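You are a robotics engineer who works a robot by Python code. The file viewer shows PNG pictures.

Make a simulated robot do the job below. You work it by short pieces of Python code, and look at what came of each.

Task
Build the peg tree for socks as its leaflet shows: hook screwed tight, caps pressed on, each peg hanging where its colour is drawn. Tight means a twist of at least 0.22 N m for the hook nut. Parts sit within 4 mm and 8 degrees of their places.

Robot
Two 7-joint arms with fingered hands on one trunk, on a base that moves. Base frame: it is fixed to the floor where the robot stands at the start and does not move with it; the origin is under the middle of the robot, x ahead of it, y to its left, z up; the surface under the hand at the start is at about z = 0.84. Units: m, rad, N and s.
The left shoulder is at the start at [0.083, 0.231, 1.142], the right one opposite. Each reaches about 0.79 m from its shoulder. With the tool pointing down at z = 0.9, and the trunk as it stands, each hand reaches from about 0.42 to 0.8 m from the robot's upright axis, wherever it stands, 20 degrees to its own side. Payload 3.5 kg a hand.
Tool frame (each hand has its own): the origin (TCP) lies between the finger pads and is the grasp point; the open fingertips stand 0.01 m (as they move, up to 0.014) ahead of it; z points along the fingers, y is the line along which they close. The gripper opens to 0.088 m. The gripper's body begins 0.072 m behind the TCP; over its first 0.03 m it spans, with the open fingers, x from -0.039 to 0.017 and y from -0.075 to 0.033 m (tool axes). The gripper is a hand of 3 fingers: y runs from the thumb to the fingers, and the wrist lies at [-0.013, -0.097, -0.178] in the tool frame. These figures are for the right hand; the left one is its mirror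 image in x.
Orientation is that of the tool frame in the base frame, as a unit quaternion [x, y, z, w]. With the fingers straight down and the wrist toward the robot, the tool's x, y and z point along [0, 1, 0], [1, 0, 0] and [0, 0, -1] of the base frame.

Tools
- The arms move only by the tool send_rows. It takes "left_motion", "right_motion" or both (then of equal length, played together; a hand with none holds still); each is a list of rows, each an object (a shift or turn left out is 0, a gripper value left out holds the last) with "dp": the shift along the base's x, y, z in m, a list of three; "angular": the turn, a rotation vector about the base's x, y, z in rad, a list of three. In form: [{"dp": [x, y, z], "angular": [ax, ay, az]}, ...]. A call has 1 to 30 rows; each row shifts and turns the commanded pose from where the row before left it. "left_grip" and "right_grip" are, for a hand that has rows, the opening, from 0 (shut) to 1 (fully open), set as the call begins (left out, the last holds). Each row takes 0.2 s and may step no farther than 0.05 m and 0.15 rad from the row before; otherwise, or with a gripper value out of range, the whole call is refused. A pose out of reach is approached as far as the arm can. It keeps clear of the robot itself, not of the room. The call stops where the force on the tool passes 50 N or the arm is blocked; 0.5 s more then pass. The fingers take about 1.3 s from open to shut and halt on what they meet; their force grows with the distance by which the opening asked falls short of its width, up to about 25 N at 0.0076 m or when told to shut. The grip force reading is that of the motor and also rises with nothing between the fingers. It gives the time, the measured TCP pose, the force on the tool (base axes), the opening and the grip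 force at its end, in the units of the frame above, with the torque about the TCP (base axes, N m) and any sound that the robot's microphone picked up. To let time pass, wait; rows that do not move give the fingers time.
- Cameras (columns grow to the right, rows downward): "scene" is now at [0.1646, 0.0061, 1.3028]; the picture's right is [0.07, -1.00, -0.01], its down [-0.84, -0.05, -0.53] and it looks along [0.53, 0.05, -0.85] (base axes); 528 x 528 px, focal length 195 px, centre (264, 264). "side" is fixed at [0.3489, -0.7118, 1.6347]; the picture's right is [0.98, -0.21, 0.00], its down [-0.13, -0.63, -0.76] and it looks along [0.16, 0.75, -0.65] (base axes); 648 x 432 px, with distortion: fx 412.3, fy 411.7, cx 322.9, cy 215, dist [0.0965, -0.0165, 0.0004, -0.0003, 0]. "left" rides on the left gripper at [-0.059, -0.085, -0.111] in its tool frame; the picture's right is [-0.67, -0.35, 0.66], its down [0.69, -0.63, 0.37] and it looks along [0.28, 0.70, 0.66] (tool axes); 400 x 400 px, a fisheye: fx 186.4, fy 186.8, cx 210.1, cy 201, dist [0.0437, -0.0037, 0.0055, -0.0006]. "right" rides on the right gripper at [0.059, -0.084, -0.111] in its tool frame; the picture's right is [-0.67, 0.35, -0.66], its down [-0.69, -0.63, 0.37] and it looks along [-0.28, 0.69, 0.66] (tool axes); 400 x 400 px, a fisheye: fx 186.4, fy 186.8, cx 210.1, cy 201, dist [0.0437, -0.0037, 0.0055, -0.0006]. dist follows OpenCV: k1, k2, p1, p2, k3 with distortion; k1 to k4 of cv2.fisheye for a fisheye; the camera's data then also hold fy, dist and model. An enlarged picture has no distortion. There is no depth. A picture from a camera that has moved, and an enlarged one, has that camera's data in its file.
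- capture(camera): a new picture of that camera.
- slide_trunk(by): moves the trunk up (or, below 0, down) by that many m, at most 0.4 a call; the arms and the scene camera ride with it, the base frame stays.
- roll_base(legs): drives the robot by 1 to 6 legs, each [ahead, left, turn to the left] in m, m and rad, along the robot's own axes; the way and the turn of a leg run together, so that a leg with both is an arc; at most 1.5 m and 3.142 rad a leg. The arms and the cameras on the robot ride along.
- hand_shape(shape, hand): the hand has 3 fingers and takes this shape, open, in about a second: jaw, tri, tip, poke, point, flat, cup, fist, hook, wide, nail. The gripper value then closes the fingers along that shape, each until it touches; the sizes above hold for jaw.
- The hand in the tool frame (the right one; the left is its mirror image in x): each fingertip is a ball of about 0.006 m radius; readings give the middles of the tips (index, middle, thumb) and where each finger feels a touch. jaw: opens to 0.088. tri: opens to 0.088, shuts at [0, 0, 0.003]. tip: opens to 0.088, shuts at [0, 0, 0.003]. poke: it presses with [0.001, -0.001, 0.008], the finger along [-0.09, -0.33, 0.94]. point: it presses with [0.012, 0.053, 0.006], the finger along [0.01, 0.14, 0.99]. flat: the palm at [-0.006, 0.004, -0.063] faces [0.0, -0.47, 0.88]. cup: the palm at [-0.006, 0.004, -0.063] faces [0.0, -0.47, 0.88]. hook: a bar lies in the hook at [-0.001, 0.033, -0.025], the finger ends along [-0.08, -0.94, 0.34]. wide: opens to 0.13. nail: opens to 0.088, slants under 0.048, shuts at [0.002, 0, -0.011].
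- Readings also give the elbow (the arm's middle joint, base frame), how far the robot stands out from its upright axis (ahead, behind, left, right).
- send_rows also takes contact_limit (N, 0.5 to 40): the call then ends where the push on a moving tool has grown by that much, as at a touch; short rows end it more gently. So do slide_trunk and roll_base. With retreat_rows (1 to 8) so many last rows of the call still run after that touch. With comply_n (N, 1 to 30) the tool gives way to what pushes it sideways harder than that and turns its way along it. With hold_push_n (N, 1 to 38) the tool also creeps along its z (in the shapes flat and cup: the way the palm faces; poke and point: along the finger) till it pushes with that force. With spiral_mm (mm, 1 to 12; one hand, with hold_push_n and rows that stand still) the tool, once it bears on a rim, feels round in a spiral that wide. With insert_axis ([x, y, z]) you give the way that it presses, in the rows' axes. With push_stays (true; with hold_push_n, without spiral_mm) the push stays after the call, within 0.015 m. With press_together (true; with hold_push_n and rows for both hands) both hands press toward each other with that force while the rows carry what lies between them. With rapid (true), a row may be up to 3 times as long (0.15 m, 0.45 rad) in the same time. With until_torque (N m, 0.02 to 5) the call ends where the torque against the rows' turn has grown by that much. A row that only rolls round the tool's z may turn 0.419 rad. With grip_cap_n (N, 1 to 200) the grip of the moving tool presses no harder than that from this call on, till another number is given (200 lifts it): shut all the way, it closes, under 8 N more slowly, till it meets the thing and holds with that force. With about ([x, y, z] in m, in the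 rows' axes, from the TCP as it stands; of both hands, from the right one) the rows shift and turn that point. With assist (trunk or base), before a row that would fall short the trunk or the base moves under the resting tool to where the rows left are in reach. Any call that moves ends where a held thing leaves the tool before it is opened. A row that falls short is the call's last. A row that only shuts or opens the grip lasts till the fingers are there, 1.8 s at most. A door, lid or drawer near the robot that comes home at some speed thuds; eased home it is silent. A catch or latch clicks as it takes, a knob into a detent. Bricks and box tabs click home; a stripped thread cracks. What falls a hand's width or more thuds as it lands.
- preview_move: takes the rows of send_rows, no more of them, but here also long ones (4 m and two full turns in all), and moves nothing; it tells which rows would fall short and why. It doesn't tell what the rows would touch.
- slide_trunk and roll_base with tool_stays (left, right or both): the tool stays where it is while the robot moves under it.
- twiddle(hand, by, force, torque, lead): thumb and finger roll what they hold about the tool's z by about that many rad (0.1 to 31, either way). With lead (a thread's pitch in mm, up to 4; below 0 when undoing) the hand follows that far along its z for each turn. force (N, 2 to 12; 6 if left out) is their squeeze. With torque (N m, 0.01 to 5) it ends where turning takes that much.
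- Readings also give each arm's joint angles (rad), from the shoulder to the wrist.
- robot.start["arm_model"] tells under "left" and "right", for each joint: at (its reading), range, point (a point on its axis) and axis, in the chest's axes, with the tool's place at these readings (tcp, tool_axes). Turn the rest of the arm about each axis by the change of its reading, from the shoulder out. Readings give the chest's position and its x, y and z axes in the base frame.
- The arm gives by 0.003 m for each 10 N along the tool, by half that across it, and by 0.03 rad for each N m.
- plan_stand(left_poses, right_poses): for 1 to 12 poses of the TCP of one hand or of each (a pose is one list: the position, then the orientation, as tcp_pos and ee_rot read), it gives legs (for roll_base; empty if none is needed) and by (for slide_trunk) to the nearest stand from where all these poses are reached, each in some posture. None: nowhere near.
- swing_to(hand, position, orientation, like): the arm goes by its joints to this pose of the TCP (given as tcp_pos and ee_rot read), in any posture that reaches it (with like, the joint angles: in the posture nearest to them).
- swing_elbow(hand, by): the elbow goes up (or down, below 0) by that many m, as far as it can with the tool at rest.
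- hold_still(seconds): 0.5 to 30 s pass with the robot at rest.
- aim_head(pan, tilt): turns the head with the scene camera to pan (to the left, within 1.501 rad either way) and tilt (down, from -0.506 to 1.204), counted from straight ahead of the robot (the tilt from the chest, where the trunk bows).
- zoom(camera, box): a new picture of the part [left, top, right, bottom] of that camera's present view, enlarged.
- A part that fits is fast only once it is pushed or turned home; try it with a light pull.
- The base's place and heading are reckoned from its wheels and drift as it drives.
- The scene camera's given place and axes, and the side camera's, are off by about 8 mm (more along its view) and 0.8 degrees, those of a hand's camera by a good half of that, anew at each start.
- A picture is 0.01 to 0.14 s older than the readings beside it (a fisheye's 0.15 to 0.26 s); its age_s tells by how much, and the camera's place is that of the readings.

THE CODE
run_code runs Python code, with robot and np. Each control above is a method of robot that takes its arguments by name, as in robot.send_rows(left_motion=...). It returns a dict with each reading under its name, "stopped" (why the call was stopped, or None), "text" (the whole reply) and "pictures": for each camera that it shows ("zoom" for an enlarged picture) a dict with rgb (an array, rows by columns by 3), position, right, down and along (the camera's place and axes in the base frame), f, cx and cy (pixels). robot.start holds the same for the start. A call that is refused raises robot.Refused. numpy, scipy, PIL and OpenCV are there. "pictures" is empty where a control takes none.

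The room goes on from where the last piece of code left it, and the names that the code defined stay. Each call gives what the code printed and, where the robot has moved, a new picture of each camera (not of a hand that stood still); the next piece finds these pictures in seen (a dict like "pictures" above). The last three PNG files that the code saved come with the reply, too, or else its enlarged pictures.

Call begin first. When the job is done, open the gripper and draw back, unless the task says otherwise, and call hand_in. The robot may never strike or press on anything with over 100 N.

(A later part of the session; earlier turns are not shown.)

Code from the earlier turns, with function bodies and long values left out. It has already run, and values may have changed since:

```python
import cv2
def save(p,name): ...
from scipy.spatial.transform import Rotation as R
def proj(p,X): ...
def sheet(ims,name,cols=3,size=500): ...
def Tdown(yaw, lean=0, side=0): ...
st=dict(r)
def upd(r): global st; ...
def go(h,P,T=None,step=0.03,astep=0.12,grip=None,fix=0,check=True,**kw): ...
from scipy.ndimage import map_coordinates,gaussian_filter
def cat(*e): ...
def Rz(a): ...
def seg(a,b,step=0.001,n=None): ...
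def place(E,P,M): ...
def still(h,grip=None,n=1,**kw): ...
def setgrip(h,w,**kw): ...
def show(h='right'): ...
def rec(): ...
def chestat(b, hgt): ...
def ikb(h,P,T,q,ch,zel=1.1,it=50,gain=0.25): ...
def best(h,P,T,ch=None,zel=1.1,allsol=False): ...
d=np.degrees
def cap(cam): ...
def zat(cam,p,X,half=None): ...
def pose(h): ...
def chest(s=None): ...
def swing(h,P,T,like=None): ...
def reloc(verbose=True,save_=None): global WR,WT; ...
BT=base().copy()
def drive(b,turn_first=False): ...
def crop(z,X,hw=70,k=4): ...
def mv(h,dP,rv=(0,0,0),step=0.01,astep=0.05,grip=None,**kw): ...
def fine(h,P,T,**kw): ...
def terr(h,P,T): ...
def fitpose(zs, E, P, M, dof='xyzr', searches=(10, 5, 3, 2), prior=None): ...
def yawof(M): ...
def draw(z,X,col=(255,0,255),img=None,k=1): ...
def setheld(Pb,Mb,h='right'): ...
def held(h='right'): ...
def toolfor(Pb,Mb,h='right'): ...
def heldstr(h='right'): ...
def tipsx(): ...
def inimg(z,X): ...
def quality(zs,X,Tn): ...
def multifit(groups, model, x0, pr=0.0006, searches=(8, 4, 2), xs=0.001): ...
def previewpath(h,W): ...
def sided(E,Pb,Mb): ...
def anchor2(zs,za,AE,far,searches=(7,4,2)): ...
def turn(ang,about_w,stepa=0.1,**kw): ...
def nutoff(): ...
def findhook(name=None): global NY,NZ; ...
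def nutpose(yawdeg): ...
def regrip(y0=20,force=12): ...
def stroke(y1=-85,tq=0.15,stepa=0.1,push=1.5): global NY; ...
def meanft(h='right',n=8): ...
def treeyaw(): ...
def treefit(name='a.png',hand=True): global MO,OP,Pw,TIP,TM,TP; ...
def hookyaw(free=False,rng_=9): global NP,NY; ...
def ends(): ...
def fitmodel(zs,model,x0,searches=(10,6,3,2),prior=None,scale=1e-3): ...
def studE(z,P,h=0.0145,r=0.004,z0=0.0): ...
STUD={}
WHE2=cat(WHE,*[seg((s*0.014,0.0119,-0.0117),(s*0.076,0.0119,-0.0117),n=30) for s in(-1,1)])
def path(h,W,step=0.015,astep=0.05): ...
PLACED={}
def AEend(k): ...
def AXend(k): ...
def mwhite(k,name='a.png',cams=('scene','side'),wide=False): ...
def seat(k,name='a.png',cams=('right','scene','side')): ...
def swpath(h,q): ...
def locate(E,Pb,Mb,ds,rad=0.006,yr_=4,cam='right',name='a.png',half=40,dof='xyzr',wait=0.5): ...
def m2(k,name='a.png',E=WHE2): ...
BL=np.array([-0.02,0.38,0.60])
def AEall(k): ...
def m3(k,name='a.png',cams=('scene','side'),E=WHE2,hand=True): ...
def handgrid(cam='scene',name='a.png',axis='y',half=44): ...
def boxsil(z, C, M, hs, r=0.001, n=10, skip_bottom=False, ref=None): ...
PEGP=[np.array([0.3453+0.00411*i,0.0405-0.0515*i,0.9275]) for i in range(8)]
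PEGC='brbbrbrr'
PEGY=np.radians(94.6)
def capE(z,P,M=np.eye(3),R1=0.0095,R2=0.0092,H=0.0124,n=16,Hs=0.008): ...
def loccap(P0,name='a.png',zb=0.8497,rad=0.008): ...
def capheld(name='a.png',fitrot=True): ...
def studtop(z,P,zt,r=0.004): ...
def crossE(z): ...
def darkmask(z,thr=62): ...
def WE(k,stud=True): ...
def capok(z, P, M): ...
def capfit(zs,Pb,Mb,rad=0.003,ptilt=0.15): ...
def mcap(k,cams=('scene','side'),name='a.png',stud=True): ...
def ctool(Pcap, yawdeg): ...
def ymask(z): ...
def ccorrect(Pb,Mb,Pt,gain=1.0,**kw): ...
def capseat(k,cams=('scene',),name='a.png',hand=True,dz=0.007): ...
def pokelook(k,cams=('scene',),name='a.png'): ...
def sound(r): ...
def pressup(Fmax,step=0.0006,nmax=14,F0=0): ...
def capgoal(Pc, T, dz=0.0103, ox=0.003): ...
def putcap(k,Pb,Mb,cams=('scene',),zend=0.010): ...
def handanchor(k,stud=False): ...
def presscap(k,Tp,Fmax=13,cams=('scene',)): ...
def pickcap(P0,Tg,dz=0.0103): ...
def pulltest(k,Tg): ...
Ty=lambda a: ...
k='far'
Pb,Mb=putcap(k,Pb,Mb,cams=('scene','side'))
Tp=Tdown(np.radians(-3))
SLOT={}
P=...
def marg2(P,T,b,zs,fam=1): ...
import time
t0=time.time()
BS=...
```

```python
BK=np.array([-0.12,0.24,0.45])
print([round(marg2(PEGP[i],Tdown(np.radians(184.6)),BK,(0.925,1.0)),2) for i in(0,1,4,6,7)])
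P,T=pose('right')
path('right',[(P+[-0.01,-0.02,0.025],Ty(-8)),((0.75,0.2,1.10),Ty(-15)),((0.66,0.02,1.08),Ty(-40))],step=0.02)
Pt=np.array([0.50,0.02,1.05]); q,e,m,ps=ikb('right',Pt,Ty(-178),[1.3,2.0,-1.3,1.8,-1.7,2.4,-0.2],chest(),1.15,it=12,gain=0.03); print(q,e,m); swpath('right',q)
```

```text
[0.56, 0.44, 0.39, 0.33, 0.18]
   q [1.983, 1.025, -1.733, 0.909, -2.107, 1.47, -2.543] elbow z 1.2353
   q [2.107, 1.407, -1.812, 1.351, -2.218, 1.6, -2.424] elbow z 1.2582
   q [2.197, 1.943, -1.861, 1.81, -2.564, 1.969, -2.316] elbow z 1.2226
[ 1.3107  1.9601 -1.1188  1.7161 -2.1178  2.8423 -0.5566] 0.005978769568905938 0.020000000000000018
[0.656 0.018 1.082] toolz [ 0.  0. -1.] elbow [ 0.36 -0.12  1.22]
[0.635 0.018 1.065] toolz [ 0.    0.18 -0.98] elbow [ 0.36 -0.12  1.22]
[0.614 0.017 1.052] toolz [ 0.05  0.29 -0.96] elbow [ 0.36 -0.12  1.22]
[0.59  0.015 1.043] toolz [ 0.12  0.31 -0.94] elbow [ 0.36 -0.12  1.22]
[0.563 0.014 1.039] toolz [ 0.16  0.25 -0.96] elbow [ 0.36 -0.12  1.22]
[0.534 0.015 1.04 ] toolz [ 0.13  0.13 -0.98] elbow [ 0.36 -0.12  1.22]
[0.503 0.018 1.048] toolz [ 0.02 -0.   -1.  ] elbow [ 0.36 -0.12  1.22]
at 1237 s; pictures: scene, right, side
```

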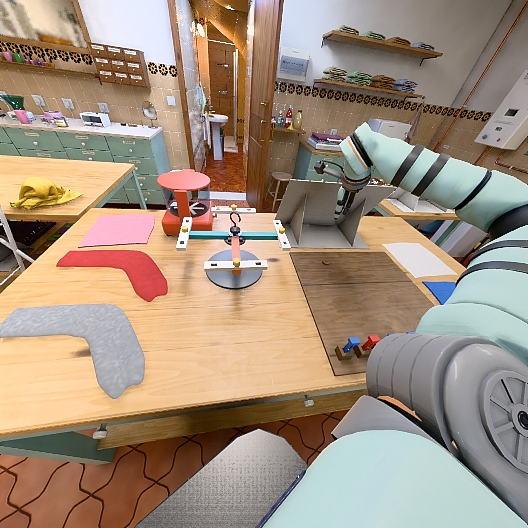

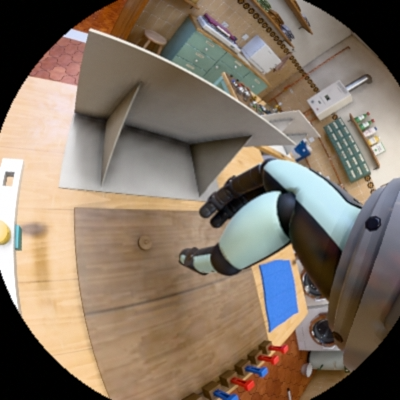

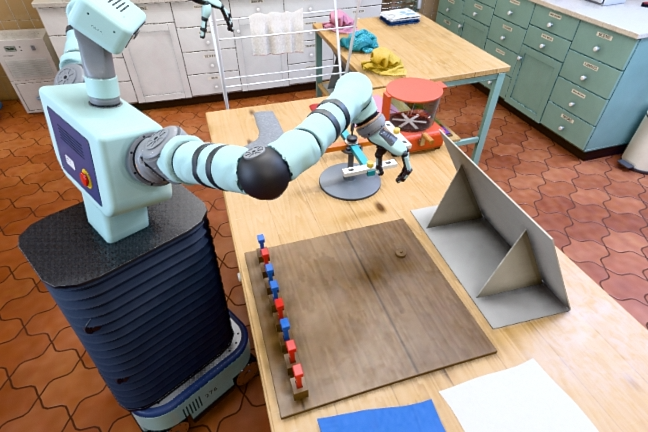

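```python
q=[1.466,1.99,-1.243,1.714,-1.63,2.48,0.138]; swpath('right',q)
swing('right',np.array([0.50,0.05,1.06]),Ty(-200),q)
B3=BS['B3']; drive(B3); reloc(); show()
Tg=Ty(-175.4); i=1
W=[(PEGP[i]+[0.03,0.01,0.08],Ty(-182)),(PEGP[i]+[0.0,0,0.045],Tg)]
print(previewpath('right',W)); path('right',W); show()
```

```text
[0.656 0.018 1.082] toolz [ 0.  0. -1.] elbow [ 0.36 -0.12  1.22]
[0.637 0.03  1.064] toolz [ 0.04  0.26 -0.96] elbow [ 0.36 -0.12  1.22]
[0.617 0.037 1.053] toolz [ 0.14  0.4  -0.9 ] elbow [ 0.36 -0.12  1.22]
[0.594 0.04  1.046] toolz [ 0.25  0.41 -0.88] elbow [ 0.35 -0.12  1.22]
[0.566 0.041 1.044] toolz [ 0.28  0.31 -0.91] elbow [ 0.35 -0.12  1.22]
[0.533 0.044 1.049] toolz [ 0.21  0.16 -0.97] elbow [ 0.35 -0.13  1.22]
[0.497 0.048 1.064] toolz [ 0.    0.01 -1.  ] elbow [ 0.35 -0.13  1.22]
reloc mm,deg [-0.4 -0.7] -0.01 {'inl': 0.31, 'n': 2614, 'med': 0.33} base [-0.0983  0.2698  0.5007]
tcp [0.3884, 0.0229, 1.0601] F [0.1, 0.4, 0.3] Tq [-0.02, 0.01, -0.02] w 0.0307 gf 0.0 tips [[0.0047, 0.0214, 0.0031], [-0.009, 0.0215, 0.0026], [0.0005, -0.0225, 0.0028]] q [1.929, 1.981, -1.698, 1.719, -1.691, 2.492, 0.148] elbow [0.2277, -0.1438, 1.2221] stop None
   left_mean force: [-0.04, 0.14, -0.03]
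   right_mean force: [-0.1, 0.32, -0.17]
every row is in reach
   q [1.805, 1.988, -1.73, 1.82, -1.873, 2.506, -0.25] elbow z 1.2228
   q [1.752, 2.058, -1.777, 1.977, -1.847, 2.344, -0.229] elbow z 1.2182
tcp [0.3431, -0.0171, 0.9732] F [0.3, 0.2, -0.2] Tq [0.01, -0.01, 0.01] w 0.0307 gf 0.1 tips [[0.0047, 0.0214, 0.0031], [-0.009, 0.0215, 0.0026], [0.0005, -0.0225, 0.0028]] q [1.752, 2.058, -1.777, 1.977, -1.847, 2.344, -0.229] elbow [0.2059, -0.1566, 1.2182] stop None
   right joints allow a turn about the tool's z of: [1.92, -1.571]
at 1247 s; pictures: scene, right, left, side, 3091_zoom.png, 3092_zoom.png, 3093_zoom.png
```

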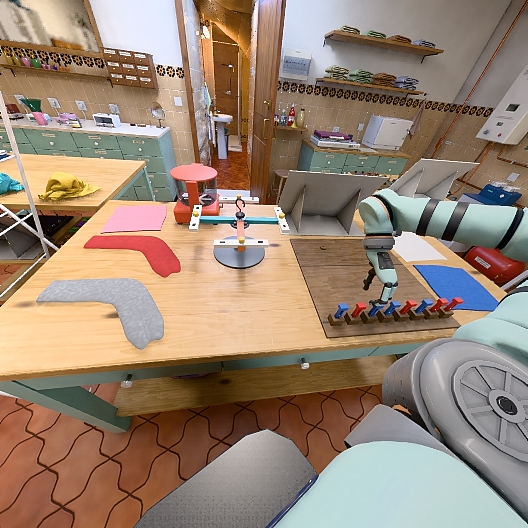

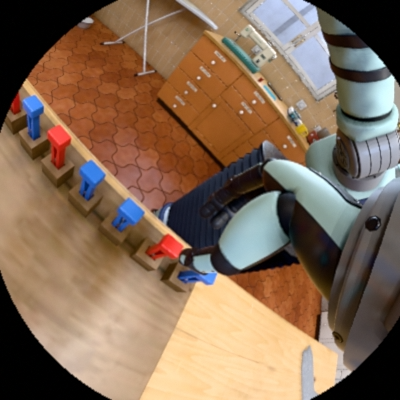

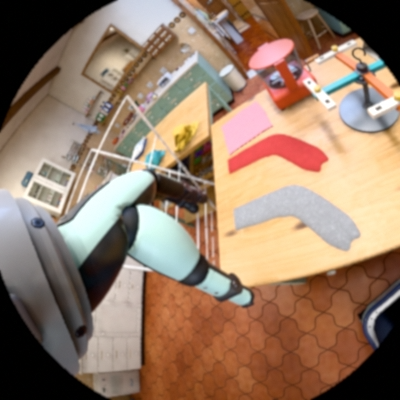

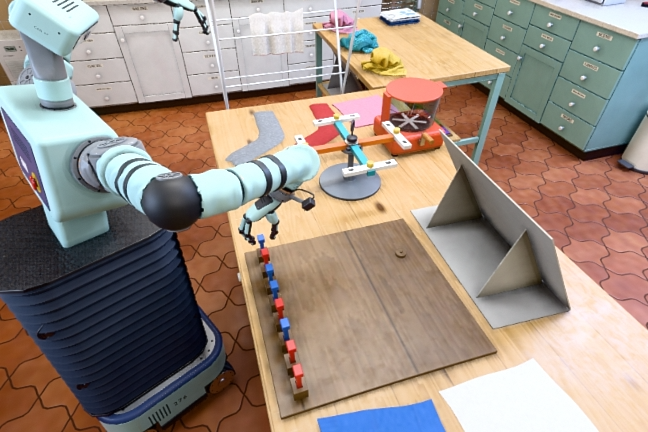

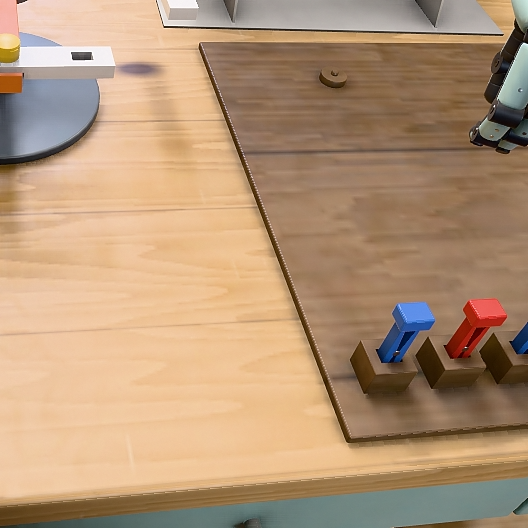

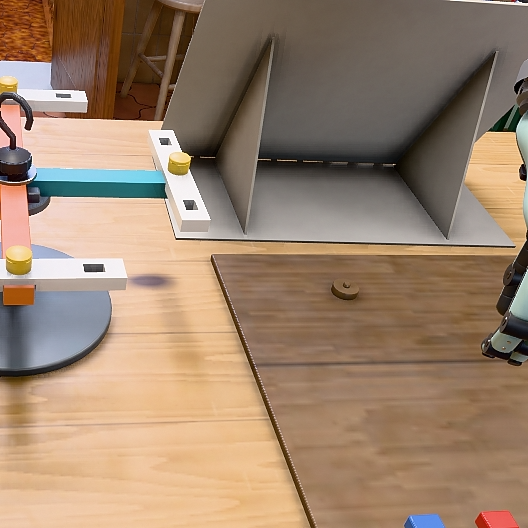

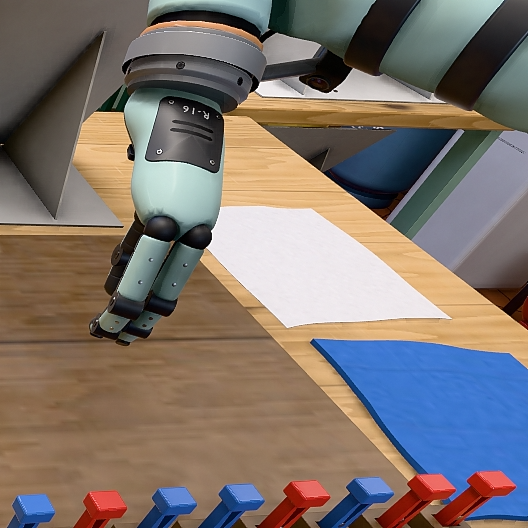

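```python
HS=np.array([0.011,0.008,0.006]); HR=0.0018
def cmask(z,c):
    hsv=cv2.cvtColor(z['rgb'],cv2.COLOR_RGB2HSV); h,s,v=[hsv[...,i].astype(int) for i in range(3)]
    m=(((h<=5)|(h>=172))&(s>90)&(v>55)) if c=='r' else ((h>=100)&(h<=118)&(s>80)&(v>55))
    return m
def headE(z,P,M,ref=None,n=10): return boxsil(z,P-0.006*M[:,2],M,HS,HR,n=n,ref=None if ref is None else (ref[0]-0.006*ref[1][:,2],ref[1]))
def locpeg(P0,M0,c,name='a.png',rad=0.005):
    upd(robot.hold_still(seconds=0.5)); z=zat('right',cap('right'),P0-[0,0,0.006],34); y=cv2.GaussianBlur(cmask(z,c).astype(np.float32),(0,0),1)
    g=np.arange(-rad,rad+1e-6,0.0005); G=[P0+[a,b,0] for a in g for b in g]; X,Tn=headE(z,P0,M0); XX=np.vstack([X+P-P0 for P in G]); uv=proj(z,XX); cc=np.repeat(proj(z,np.array(G)-[0,0,0.006]),len(X),0)
    f=lambda a:map_coordinates(y,[a[:,1],a[:,0]],order=1,mode='nearest')
    P1=G[int(np.argmax((f(uv+(cc-uv)*0.06)-f(uv-(cc-uv)*0.06)).reshape(len(G),-1).mean(1)))]
    ref=(P1,M0); x,info=fitmodel([z],lambda x,z:headE(z,np.r_[x[:2],P0[2]],Rz(x[2])@M0,ref),np.r_[P1[:2],0],searches=(5,3,2),prior=[1,1,0.1])
    P,M=np.r_[x[:2],P0[2]],Rz(x[2])@M0; q=quality([z],*headE(z,P,M)); print('peg at',P,'yaw %.1f'%d(yawof(M)),'q',q)
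    if name: save(draw(z,headE(z,P,M)[0]),name)
    return P,M,q
def peggoal(P,M):
    T=Tdown(yawof(M)-np.pi/2); return P+[0,0,-0.003]+0.0015*T[:,0]+0.0012*T[:,1],T
Mp=Rz(PEGY+np.pi)
Pp,Mp,q=locpeg(PEGP[i],Mp,PEGC[i],'a.png')
Pg,Tg=peggoal(Pp,Rz(PEGY+np.pi)); fine('right',Pg+[0,0,0.02],Tg,step=0.006,contact_limit=2.5); print(st['stopped'])
Pp,Mp,q=locpeg(Pp,Mp,PEGC[i],'b.png')
```

```text
peg at [ 0.3496 -0.0107  0.9275] yaw -85.6 q 0.63
None
peg at [ 0.3498 -0.0112  0.9275] yaw -85.7 q 0.65
at 1249 s; pictures: scene, right, side, a.png, b.png
```

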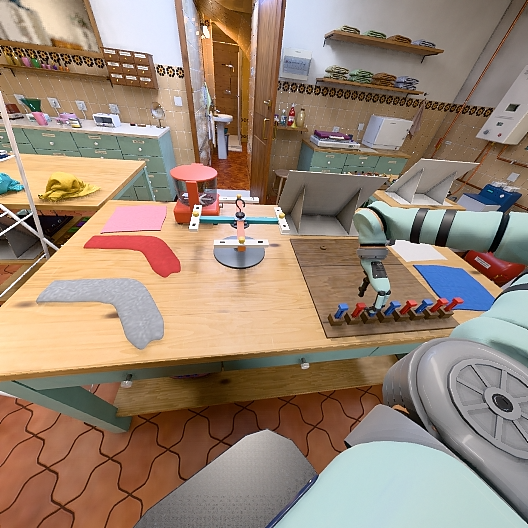

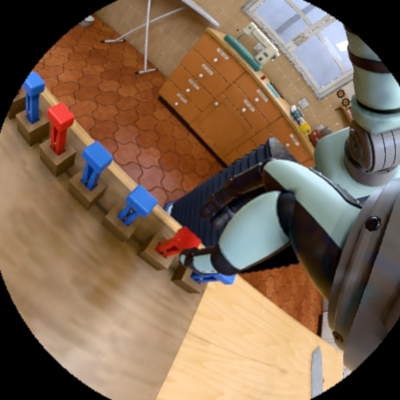

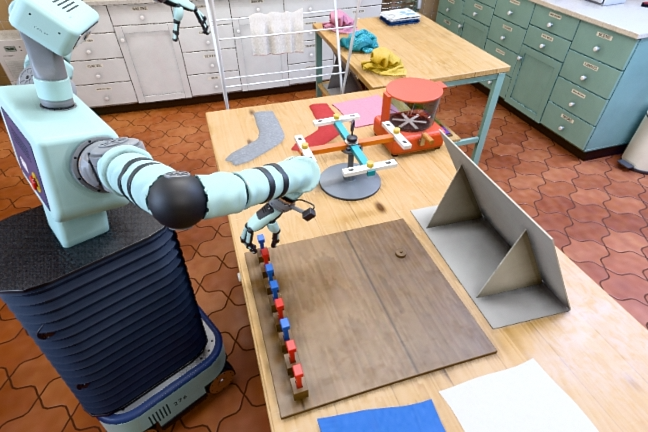

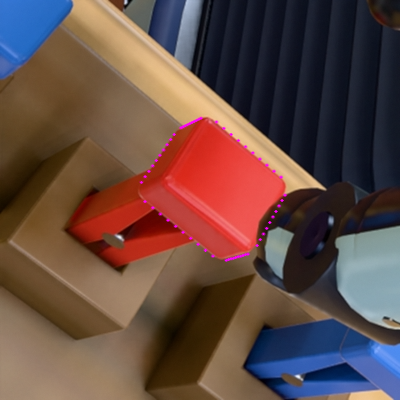

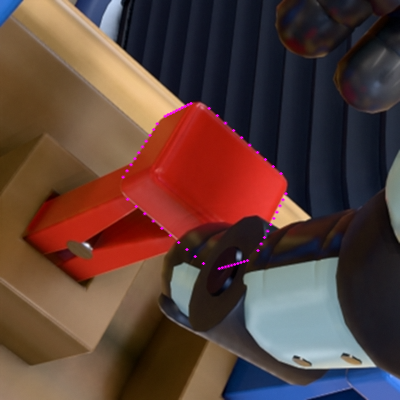

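```python
def peggoal(P,M):
    T=Tdown(yawof(M)-np.pi/2); return P+[0,0,-0.0022]+0.0015*T[:,0]+0.0012*T[:,1],T
Pg,Tg=peggoal(Pp,Rz(PEGY+np.pi)); fine('right',Pg,Tg,step=0.003,contact_limit=2.5); print(st['stopped'],terr('right',Pg,Tg))
Pp,Mp,q=locpeg(Pp,Mp,PEGC[i],'a.png',rad=0.002); Pg,Tg=peggoal(Pp,Rz(PEGY+np.pi)); e=terr('right',Pg,Tg); print(e)
if np.abs(e[0]).max()>1.2: fine('right',Pg,Tg,step=0.001,contact_limit=2.5); print(st['stopped'],terr('right',Pg,Tg))
setheld(Pp,Rz(PEGY+np.pi)); print(heldstr())
setgrip('right',0,grip_cap_n=6); print(tipsx(),st['right_mean force'])
still('right',0,n=2,grip_cap_n=9); print(tipsx(),st['right_mean force'])
r=mv('right',(0,0,0.012),step=0.002,contact_limit=4); print(st['stopped'],st['right_force'])
if not st['stopped']:
    r=mv('right',(0,0,0.03),step=0.004,contact_limit=4); print(st['stopped'],st['right_force'])
upd(robot.hold_still(seconds=0.5)); Pb,Mb=held(); ims=[]
for cam in('right','scene','side'):
    z=zat(cam,cap(cam),Pb-[0,0,0.04],40 if cam=='right' else None); ims.append(cv2.resize(z['rgb'],(600,600)) if cam=='right' else crop(z,Pb-[0,0,0.04],150,2)['rgb'])
sheet(ims,'b.png'); print(tipsx())
```

```text
None (array([0.3, 1.6, 0.2]), array([-0.21, -0.14,  0.45]))
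peg at [ 0.3499 -0.0108  0.9275] yaw -85.9 q 0.82
(array([0.3, 1.1, 0.4]), array([-0.19, -0.22,  0.45]))
off [-0.4 -0.9 -1.8] rot [-0.21  0.21 -0.45]
(4.8 8.6 3.9) (-9.0 11.0 3.4) (-0.4 -15.4 2.9) gf 5.9 [-0.35, -0.2, 0.28]
(5.2 10.2 3.8) (-9.0 11.0 3.4) (0.2 -14.3 2.8) gf 9.0 [-0.27, -0.2, 0.55]
None [-0.3, 0.0, -0.3]
None [0.3, -0.3, 0.0]
(6.2 8.3 2.9) (-9.0 11.0 3.4) (0.8 -15.6 1.6) gf 8.7
at 1258 s; pictures: scene, right, side, a.png, b.png
```

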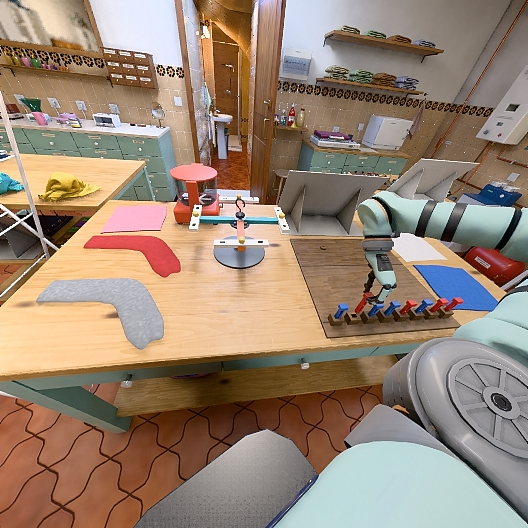

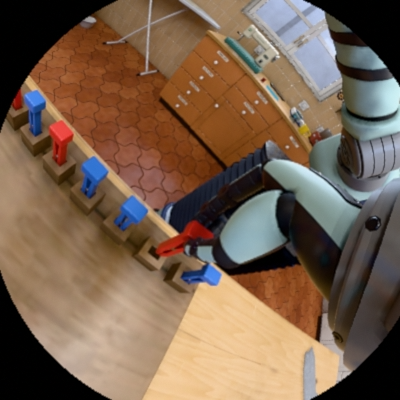

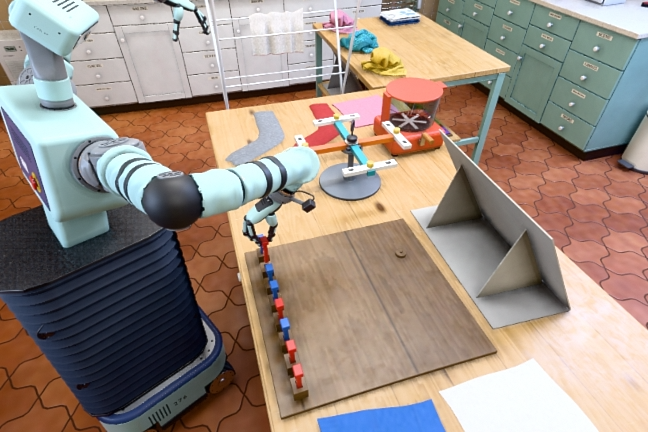

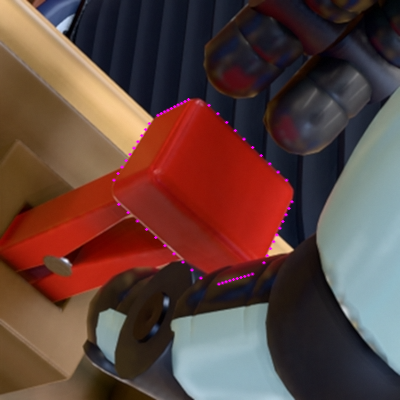

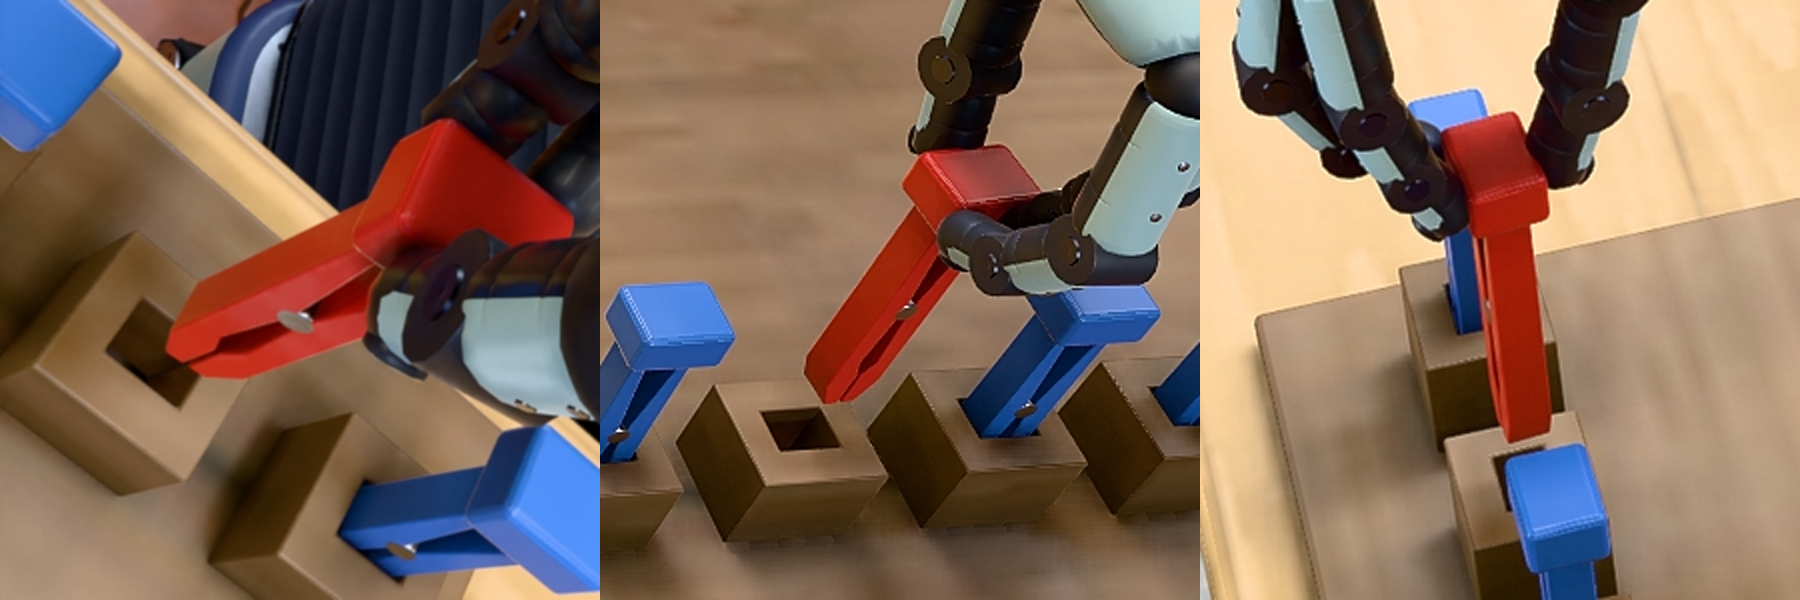

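```python
LEG=np.array([0.007,0.0045,0.076,0.007,0.004])
def legE(z,P,M,leg=None,ref=None,ztop=-0.02):
    w,h,L,t,w2=LEG if leg is None else leg; Pr,Mr=ref or (P,M); v=Mr.T@(z['position']-Pr)
    pr=np.array([[w,ztop],[w,-L+t],[w2,-L],[-w2,-L],[-w,-L+t],[-w,ztop]]); pr0=np.array([[LEG[0],ztop],[LEG[0],-LEG[2]+LEG[3]],[LEG[4],-LEG[2]],[-LEG[4],-LEG[2]],[-LEG[0],-LEG[2]+LEG[3]],[-LEG[0],ztop]])
    fr=[]
    for j in range(5):
        e=pr0[j+1]-pr0[j]; n=np.array([-e[1],e[0]]); fr.append(n@(v[[0,2]]-pr0[j])>0)
    p3=lambda p,y:np.array([p[0],y,p[1]]); out=[]
    for j in range(5):
        for s in(-1,1):
            if fr[j]!=(s*v[1]>LEG[1]): out.append(seg(p3(pr[j],s*h),p3(pr[j+1],s*h),n=[20,5,5,5,20][j]))
        if j>0 and fr[j]!=fr[j-1]: out.append(seg(p3(pr[j],-h),p3(pr[j],h),n=8))
    return place(cat(*out),P,M)
def pegE(z,P,M,leg=None,ref=None): return cat(legE(z,P,M,leg,ref),headE(z,P,M,ref,n=6))
G=[[zat(cam,cap(cam),Pb-[0,0,0.04],40 if cam=='right' else None)] for cam in('right','scene','side')]
ref=(Pb,Mb)
def mod(x,z): return pegE(z,x[:3],R.from_rotvec(x[3:6]).as_matrix()@Mb,x[6:],ref)
x=np.r_[Pb,0,0,0,LEG]
sheet([draw(c,mod(x,c)[0]) for c in [crop(g[0],Pb-[0,0,0.04],150,2) for g in G]],'a.png')
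x=multifit(G,mod,x,pr=0.0015,searches=(12,8,4,2)); print(x[:3]-Pb,d(x[3:6]),np.round(x[6:]*1e3,2))
sheet([draw(c,mod(x,c)[0]) for c in [crop(g[0],Pb-[0,0,0.04],150,2) for g in G]],'b.png')
```

```text
offsets [[0.1, -0.2, 0.8], [-0.4, 0.3, -0.8], [0.2, -0.1, 0.0]] [np.float64(0.81), np.float64(0.92), np.float64(0.9)]
[ 0.0022 -0.0006  0.0007] [1.1434 0.7456 5.4526] [ 6.73  4.36 77.72  7.3   3.79]
at 1258 s; pictures: a.png, b.png
```

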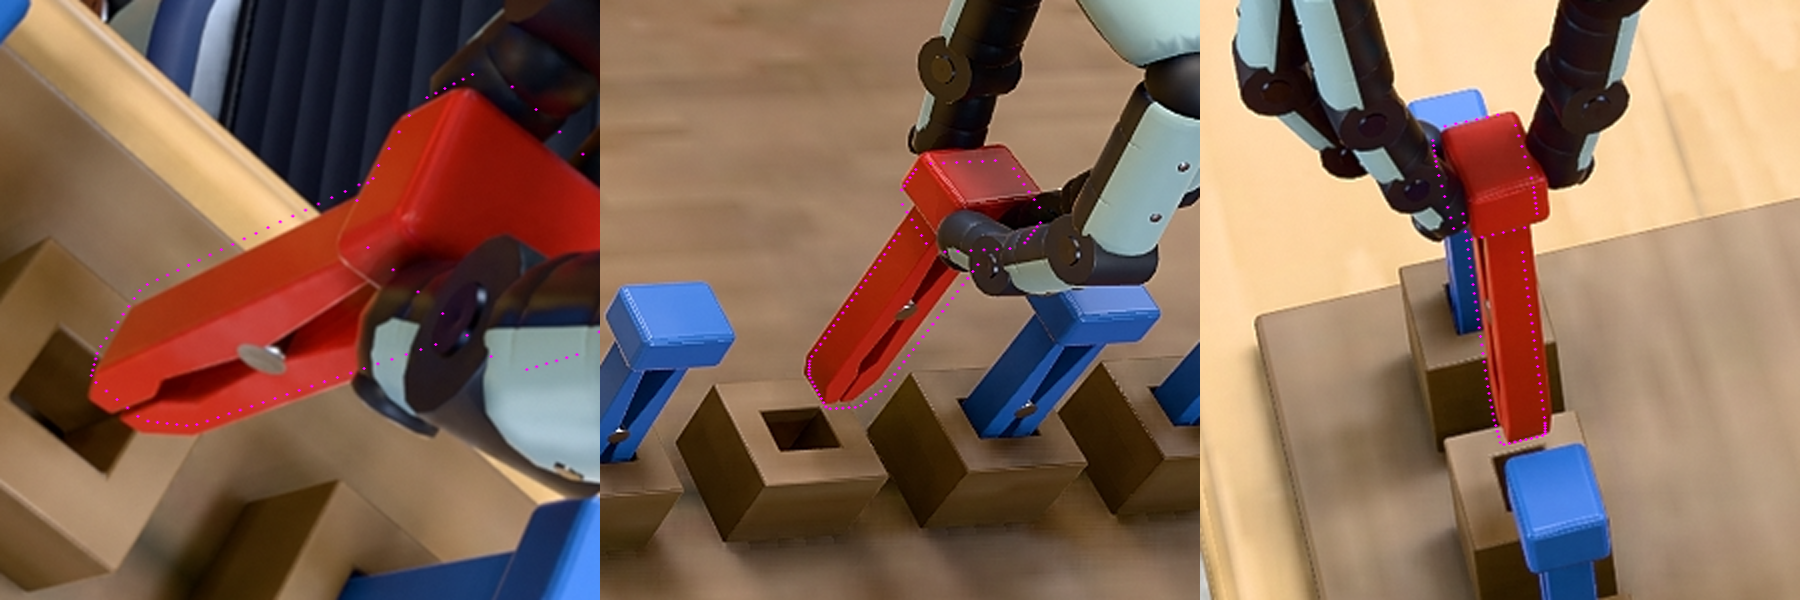

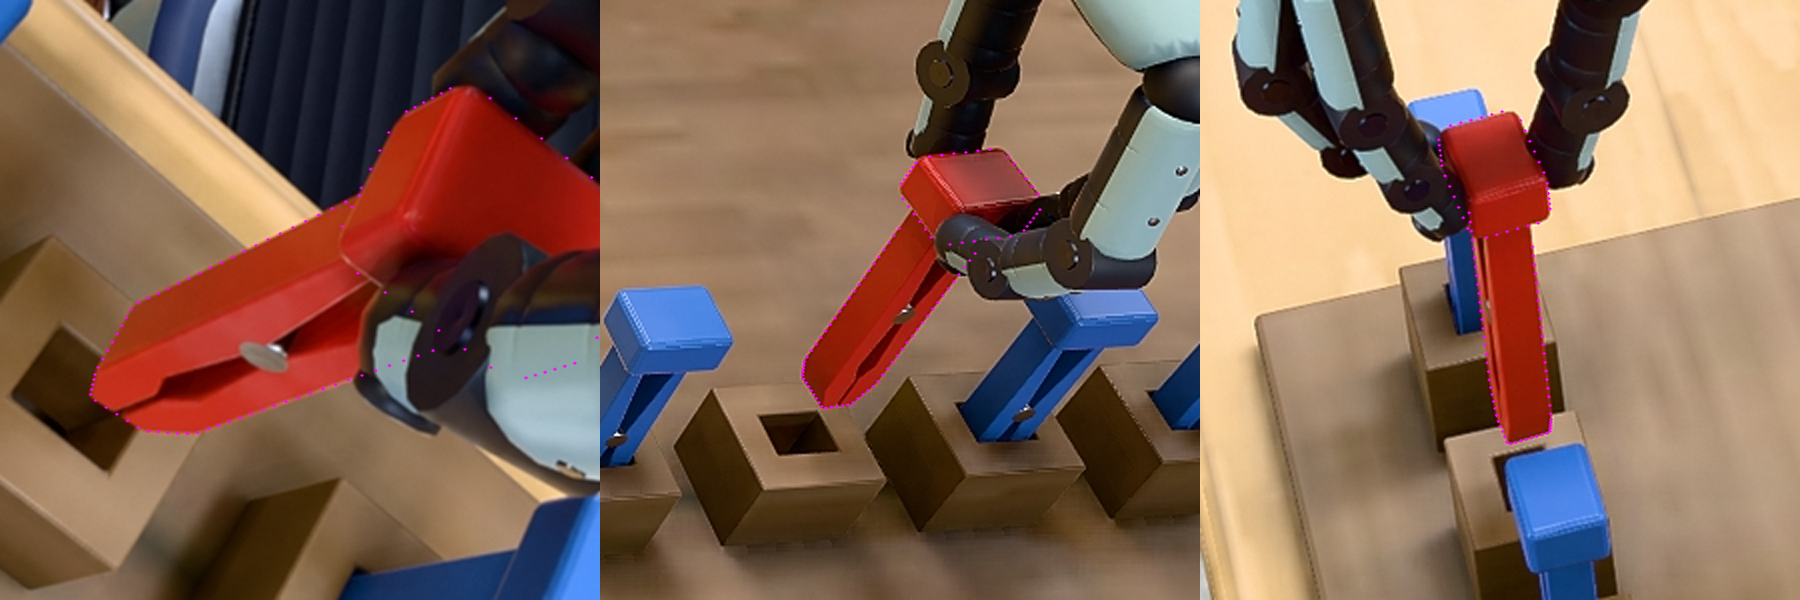

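```python
LEG=np.array([0.0068,0.0044,0.0778,0.0073,0.0038]); PL=LEG[2]
def pegmasked(z,P,M,c,ref=None):
    X,Tn=pegE(z,P,M,None,ref); uv=proj(z,X); s=np.clip((X-P)@M[:,2],-PL+0.006,-0.006); cc=proj(z,P+np.outer(s,M[:,2])); u=cc-uv; u/=np.linalg.norm(u,axis=1,keepdims=True)+1e-9
    sc=z['f']/((P-z['position'])@z['along']); m=cmask(z,c); H,W=m.shape; a=uv+u*max(2.5,0.0011*sc)
    return m[np.clip(a[:,1].round().astype(int),0,H-1),np.clip(a[:,0].round().astype(int),0,W-1)]&inimg(z,X)
def pegscore(z,G,c):
    if '_cm' not in z: z['_cm']=cv2.GaussianBlur(cmask(z,c).astype(np.float32),(0,0),1.2)
    P0,M0=G[len(G)//2]; X,Tn=pegE(z,P0,M0); Xl=(X-P0)@M0; Cl=np.outer(np.clip(Xl[:,2],-PL+0.006,-0.006),[0,0,1])
    uv=proj(z,np.vstack([Xl@M.T+P for P,M in G])); cc=proj(z,np.vstack([Cl@M.T+P for P,M in G])); u=cc-uv; u/=np.linalg.norm(u,axis=1,keepdims=True)+1e-9
    f=lambda a:map_coordinates(z['_cm'],[a[:,1],a[:,0]],order=1,mode='nearest')
    return (f(uv+2.5*u)-f(uv-2.5*u)).reshape(len(G),-1).mean(1)
def pegfit(zs,Pb,Mb,c,wide=True,prior=(0.01,0.01,0.01,0.5,0.5,0.5)):
    if wide:
      for it in range(2):
        g=np.arange(-0.002,0.0021,0.001); G=[(Pb+[a,b,cz],Mb) for a in g for b in g for cz in g[1:-1]]; Pb,Mb=G[int(np.argmax(sum(pegscore(z,G,c) for z in zs)))]
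        g=np.radians(np.arange(-4,4.1,0.8)); G=[(Pb,R.from_rotvec([a,b,t]).as_matrix()@Mb) for a in g for b in g for t in(-0.06,0,0.06)]; Pb,Mb=G[int(np.argmax(sum(pegscore(z,G,c) for z in zs)))]
    x=np.r_[Pb,0,0,0]; pm=lambda x:(x[:3],R.from_rotvec(x[3:]).as_matrix()@Mb); ref=(Pb,Mb)
    for it in range(2):
        ok={id(z):pegmasked(z,*pm(x),c,ref) for z in zs}
        def mod(x,z): X,Tn=pegE(z,*pm(x),None,ref); return X[ok[id(z)]],Tn[ok[id(z)]]
        x,info=fitmodel([z for z in zs if ok[id(z)].sum()>8],mod,x,searches=(5,3,2) if it==0 else (3,2),prior=list(prior))
    return (*pm(x),info,{id(z):mod(x,z) for z in zs})
def pegheld(c,name='a.png'):
    upd(robot.hold_still(seconds=0.5)); Pb,Mb=held(); z=zat('right',cap('right'),Pb-0.028*Mb[:,2],42)
    P,M,info,ed=pegfit([z],Pb,Mb,c,prior=(0.004,0.004,0.002,0.2,0.2,0.3)); setheld(P,M); print('peg held',heldstr(),info)
    if name: save(draw(z,ed[id(z)][0]),name)
    return P,M
def ptool(P,yawdeg): return toolfor(np.array(P,float),Rz(np.radians(yawdeg+90)))
setheld(x[:3]-[0.0001,-0.0002,0.0008],R.from_rotvec(x[3:6]).as_matrix()@Mb); print(heldstr()); c=PEGC[i]
pegheld(c)
W=[ptool((0.39,0.0,0.985),-180),ptool((0.42,0.02,1.05),-215)]
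print(previewpath('right',W)); path('right',W)
drive(BT); reloc(); print(held()[0])
```

```text
off [ 0.2 -2.9 -1.7] rot [-0.85  1.43  5.  ]
peg held off [-0.2 -2.1 -0.6] rot [-0.7   1.33  4.84] {'inl': 0.91, 'n': 43, 'med': 0.14}
every row is in reach
   q [1.716, 1.95, -1.705, 1.801, -1.772, 2.344, -0.11] elbow z 1.216
   q [1.761, 1.972, -1.607, 1.623, -1.499, 2.265, 0.452] elbow z 1.2201
reloc mm,deg [ 0.3 -1.5] -0.09 {'inl': 0.23, 'n': 1983, 'med': 0.3} base [-0.0146  0.2721  0.5553]
[0.523  0.0465 1.0464]
at 1266 s; pictures: scene, right, left, side, a.png
```

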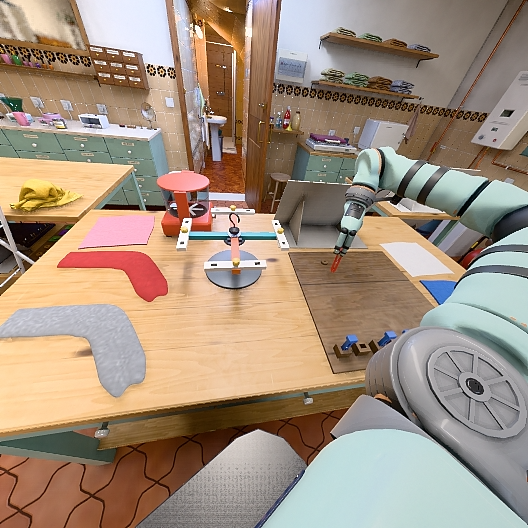

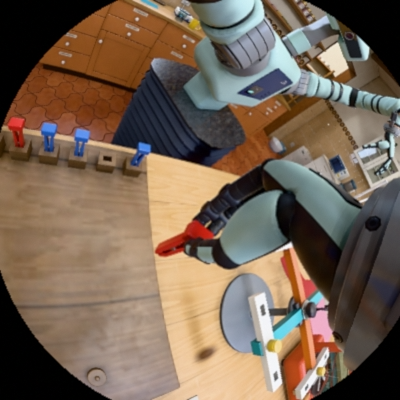

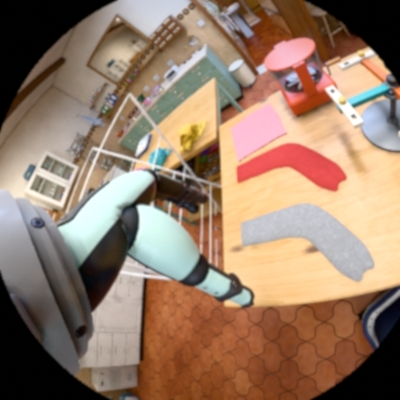

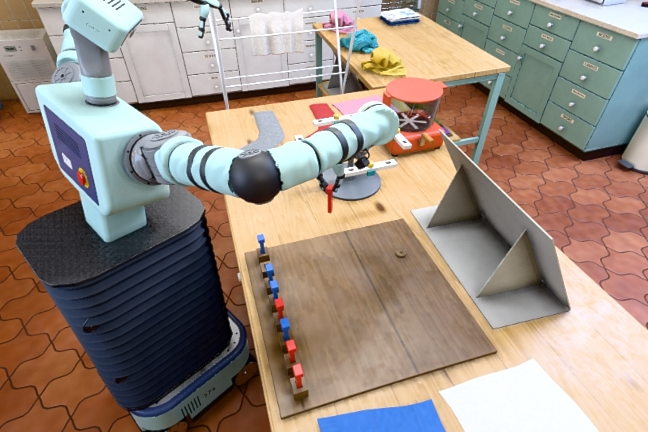

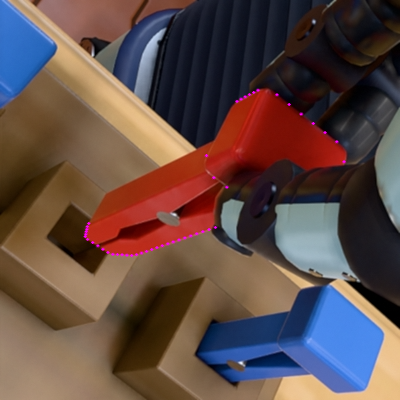

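```python
def slot(n):
    P,M=PLACED[n[:-1]]; return P+(1 if n[-1]=='+' else -1)*0.0546*M[:,0],M
def slotM(n,Mb):
    M=slot(n)[1]; return M if M[:,0]@Mb[:,0]>0 else Rz(np.pi)@M
def mpeg(n,c,cams=('scene','side'),name='a.png',wide=True,refit=True):
    kk=n[:-1]; upd(robot.hold_still(seconds=0.5)); Pb,Mb=held(); S,Mw=slot(n); Pw=PLACED[kk][0]
    p=cap('right'); zh=[zat('right',p,Pb-0.028*Mb[:,2],42),zat('right',p,S+[0,0,0.008],34)]; za=[zh[1],zat('right',p,Pw,34)]
    d1,q1=anchor2(zh,za,WE(kk,False),False); s=f'anchor {np.round(d1*1e3,1)} {q1}'; zc=[]
    for cam in cams:
        z=zat(cam,cap(cam),S+[0,0,0.025]); d2,q2=anchor2([z],[z],WE(kk,False),True); s+=f' {cam} {np.round(d2*1e3,1)} {q2}'; zc.append(z)
    if refit:
        Pn,Mn,inf=fitpose(za+zc,lambda z:(lambda e:(e[0][np.abs(e[0][:,0])>0.014],e[1][np.abs(e[0][:,0])>0.014]))(sided(WHE2,Pw,Mw)(z)),Pw,Mw,'r',searches=(4,3,2))
        s+=' baryaw %.2f'%d(yawof(Mn)-yawof(Mw)); PLACED[kk]=(Pn,Mn); S,Mw=slot(n)
        dd,_=anchor2(zh,za,WE(kk,False),False); d1=d1+dd
        for z in zc: anchor2([z],[z],WE(kk,False),True)
    P,M,info,ed=pegfit(zh+zc,Pb+d1,Mb,c,wide); setheld(P-d1,M); Ms=slotM(n,M); tip=P-PL*M[:,2]
    print(s,'\n  tip in slot axes',np.round(Ms.T@(tip-S)*1e3,1),'head',np.round(Ms.T@(P-S)*1e3,1),'rot',np.round(d(R.from_matrix(Ms.T@M).as_rotvec()),1),info,'| held',heldstr())
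    AE=WE(kk,False); ims=[draw(zh[1],AE(zh[1])[0],(0,255,0),draw(zh[1],ed[id(zh[1])][0],(0,255,255) if c=='r' else (255,0,255)))]
    for z in zc:
        cc=crop(z,S+[0,0,0.02],100,2); ims.append(draw(cc,AE(cc)[0],(0,255,0),draw(cc,ed[id(z)][0],(0,255,255) if c=='r' else (255,0,255))))
    sheet(ims,name,cols=3); return P,M,Ms.T@(tip-S)
n='R-'; S,Mw=slot(n); ys=d(yawof(Mw))+90-360
W=[ptool((0.56,0.10,1.10),-245),ptool(S+[0,0,PL+0.03],ys),ptool(S+[0,0,PL+0.014],ys)]
print(previewpath('right',W)); path('right',W); show()
Pb,Mb,e=mpeg(n,c)
```

```text
every row is in reach
   q [1.82, 1.932, -1.496, 1.564, -1.281, 1.927, 1.241] elbow z 1.2279
   q [1.813, 1.751, -1.443, 1.503, -1.262, 1.59, 1.799] elbow z 1.2289
   q [1.772, 1.763, -1.45, 1.532, -1.232, 1.529, 1.798] elbow z 1.2266
tcp [0.6101, 0.173, 1.0854] F [-0.5, 0.2, -0.5] Tq [0.01, -0.04, 0.0] w 0.0084 gf 8.8 tips [[0.0059, 0.0084, 0.0041], [-0.0084, 0.0099, 0.0036], [0.0011, -0.0143, 0.003]] q [1.772, 1.763, -1.45, 1.532, -1.232, 1.529, 1.798] elbow [0.3893, -0.0859, 1.2266] stop None
   right_touch: [[0.0049, 0.0053, 0.0039], [-0.0089, 0.0051, 0.0024], [0.0003, -0.0111, 0.0034]]
   right joints allow a turn about the tool's z of: [0.698, -5.236]
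anchor [ 0.1  2.7 -1.2] 0.73 scene [-0.6  1.  -1.3] 0.92 side [-0.2  0.  -0.1] 0.88 baryaw 0.22 
  tip in slot axes [ 1.7  0.4 13.7] head [ 0.7  0.1 91.5] rot [ 0.3 -0.8 -2.2] {'inl': 0.64, 'n': 116, 'med': 0.55} | held off [ 0.5 -3.2 -2.4] rot [-0.6   0.42  2.74]
at 1272 s; pictures: scene, right, side, a.png
```

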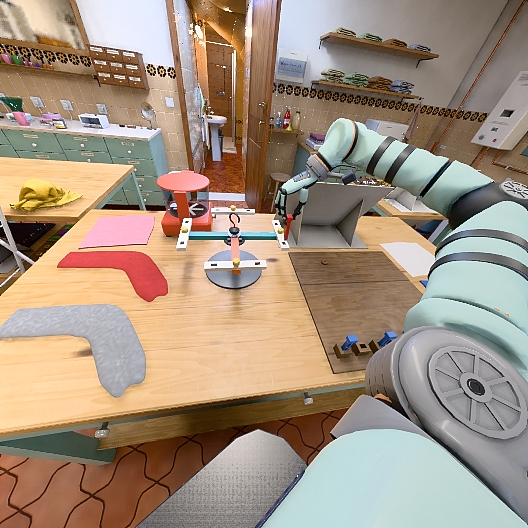

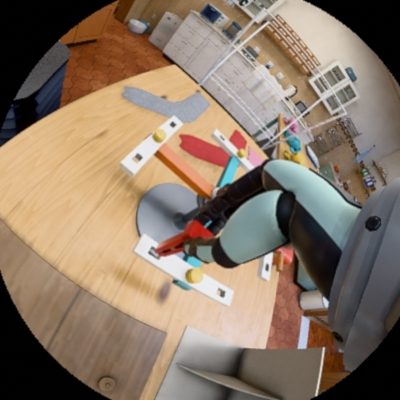

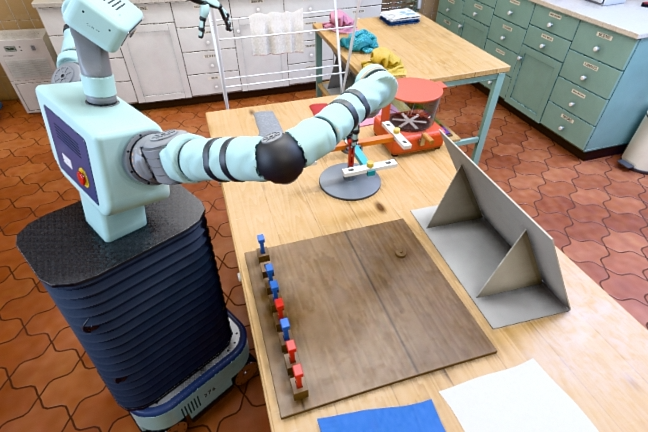

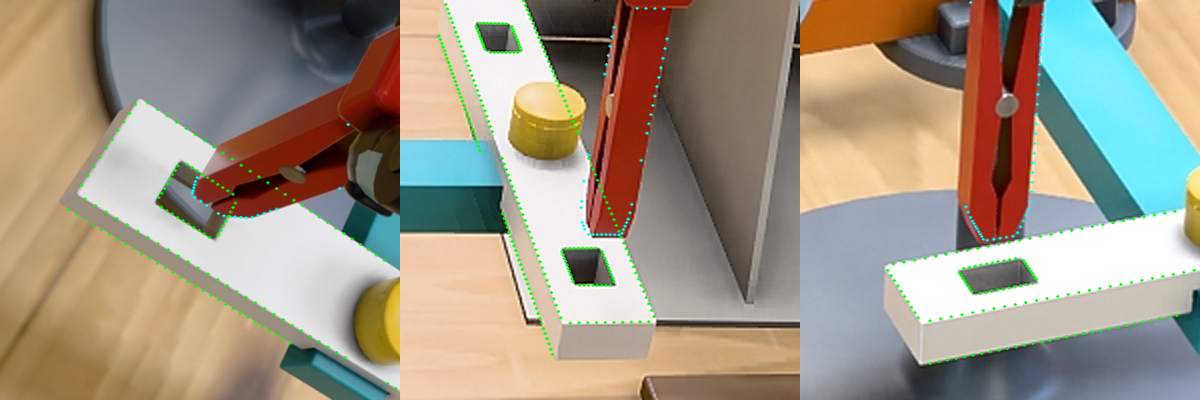

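```python
def tipfit(zs,P,M,c,low=0.03):
    out={}
    def E(z,P_):
        X,Tn=legE(z,P_,M,None,(P,M),ztop=-PL+low); return X,Tn
    g=np.arange(-0.002,0.0021,0.0005); G=[P+[a,b,cz] for a in g for b in g for cz in g]; sc=0
    for z in zs:
        if '_cm' not in z: z['_cm']=cv2.GaussianBlur(cmask(z,c).astype(np.float32),(0,0),1.2)
        X,Tn=E(z,P); Xl=(X-P)@M; C=np.outer(np.clip(Xl[:,2],-PL+0.006,0),[0,0,1])@M.T+P; u=proj(z,C)-proj(z,X); u/=np.linalg.norm(u,axis=1,keepdims=True)
        uv=proj(z,np.vstack([X+Q-P for Q in G])); u=np.tile(u,(len(G),1)); f=lambda a:map_coordinates(z['_cm'],[a[:,1],a[:,0]],order=1,mode='nearest')
        sc=sc+(f(uv+1.5*u)-f(uv-1.5*u)).reshape(len(G),-1).mean(1)
    Q=G[int(np.argmax(sc))]; x,info=fitmodel(zs,lambda x,z:E(z,x),Q,searches=(3,2),prior=[0.01]*3)
    return x,[float(quality([z],*E(z,x))) for z in zs],{id(z):E(z,x) for z in zs}
def mpeg(n,c,cams=('scene','side'),name='a.png',wide=True,refit=True):
    kk=n[:-1]; upd(robot.hold_still(seconds=0.5)); Pb,Mb=held(); S,Mw=slot(n); Pw=PLACED[kk][0]
    p=cap('right'); zh=[zat('right',p,Pb-0.028*Mb[:,2],42),zat('right',p,S+[0,0,0.008],34)]; za=[zh[1],zat('right',p,Pw,34)]
    d1,q1=anchor2(zh,za,WE(kk,False),False); s=f'anchor {np.round(d1*1e3,1)} {q1}'; zc=[]
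    for cam in cams:
        z=zat(cam,cap(cam),S+[0,0,0.025]); d2,q2=anchor2([z],[z],WE(kk,False),True); s+=f' {cam} {np.round(d2*1e3,1)} {q2}'; zc.append(z)
    if refit:
        Pn,Mn,inf=fitpose(za+zc,lambda z:(lambda e:(e[0][np.abs(e[0][:,0])>0.014],e[1][np.abs(e[0][:,0])>0.014]))(sided(WHE2,Pw,Mw)(z)),Pw,Mw,'r',searches=(4,3,2))
        s+=' baryaw %.2f'%d(yawof(Mn)-yawof(Mw)); PLACED[kk]=(Pn,Mn); S,Mw=slot(n)
    def AL(z):
        X,Tn=WE(kk,False)(z); m=np.linalg.norm(X-S,axis=1)<0.035; return X[m],Tn[m]
    dd,_=anchor2(zh,za[:1],AL,True); d1=d1+dd
    for z in zc: anchor2([z],[z],AL,True)
    P,M,info,ed=pegfit(zh+zc,Pb+d1,Mb,c,wide); Ms=slotM(n,M); t0=Ms.T@(P-PL*M[:,2]-S)
    inside=t0[2]<0.001; qs=''
    if not inside: P,qs,ed=tipfit(zh[1:]+zc,P,M,c)
    setheld(P-d1,M); tip=P-PL*M[:,2]
    print(s,'\n  tip',np.round(Ms.T@(tip-S)*1e3,1),qs,'(whole',np.round(t0*1e3,1),') head',np.round(Ms.T@(P-S)*1e3,1),'rot',np.round(d(R.from_matrix(Ms.T@M).as_rotvec()),1),info,'| held',heldstr())
    col=(0,255,255) if c=='r' else (255,0,255); ims=[]
    for z in zh[1:]+zc:
        cc=crop(z,S+[0,0,0.01],100 if z is zh[1] else 66,2 if z is zh[1] else 3); ims.append(draw(cc,AL(cc)[0],(0,255,0),draw(cc,ed[id(z)][0],col)))
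    sheet(ims,name,cols=3); return P,M,Ms.T@(tip-S)
Pb,Mb,e=mpeg(n,c)
```

```text
anchor [ 0.   2.5 -0.9] 0.85 scene [-0.6  1.  -1.3] 0.93 side [-0.2  0.  -0.1] 0.89 baryaw 0.01 
  tip [ 2.6  0.8 14.2] [0.75, 0.98, 0.51] (whole [ 1.9  1.2 13.5] ) head [ 0.9 -0.8 92. ] rot [ 1.2 -1.2 -2.4] {'inl': 0.66, 'n': 134, 'med': 0.31} | held off [ 0.8 -2.2 -2.7] rot [ 0.37 -0.04  2.6 ]
at 1272 s; pictures: scene, side, a.png
```

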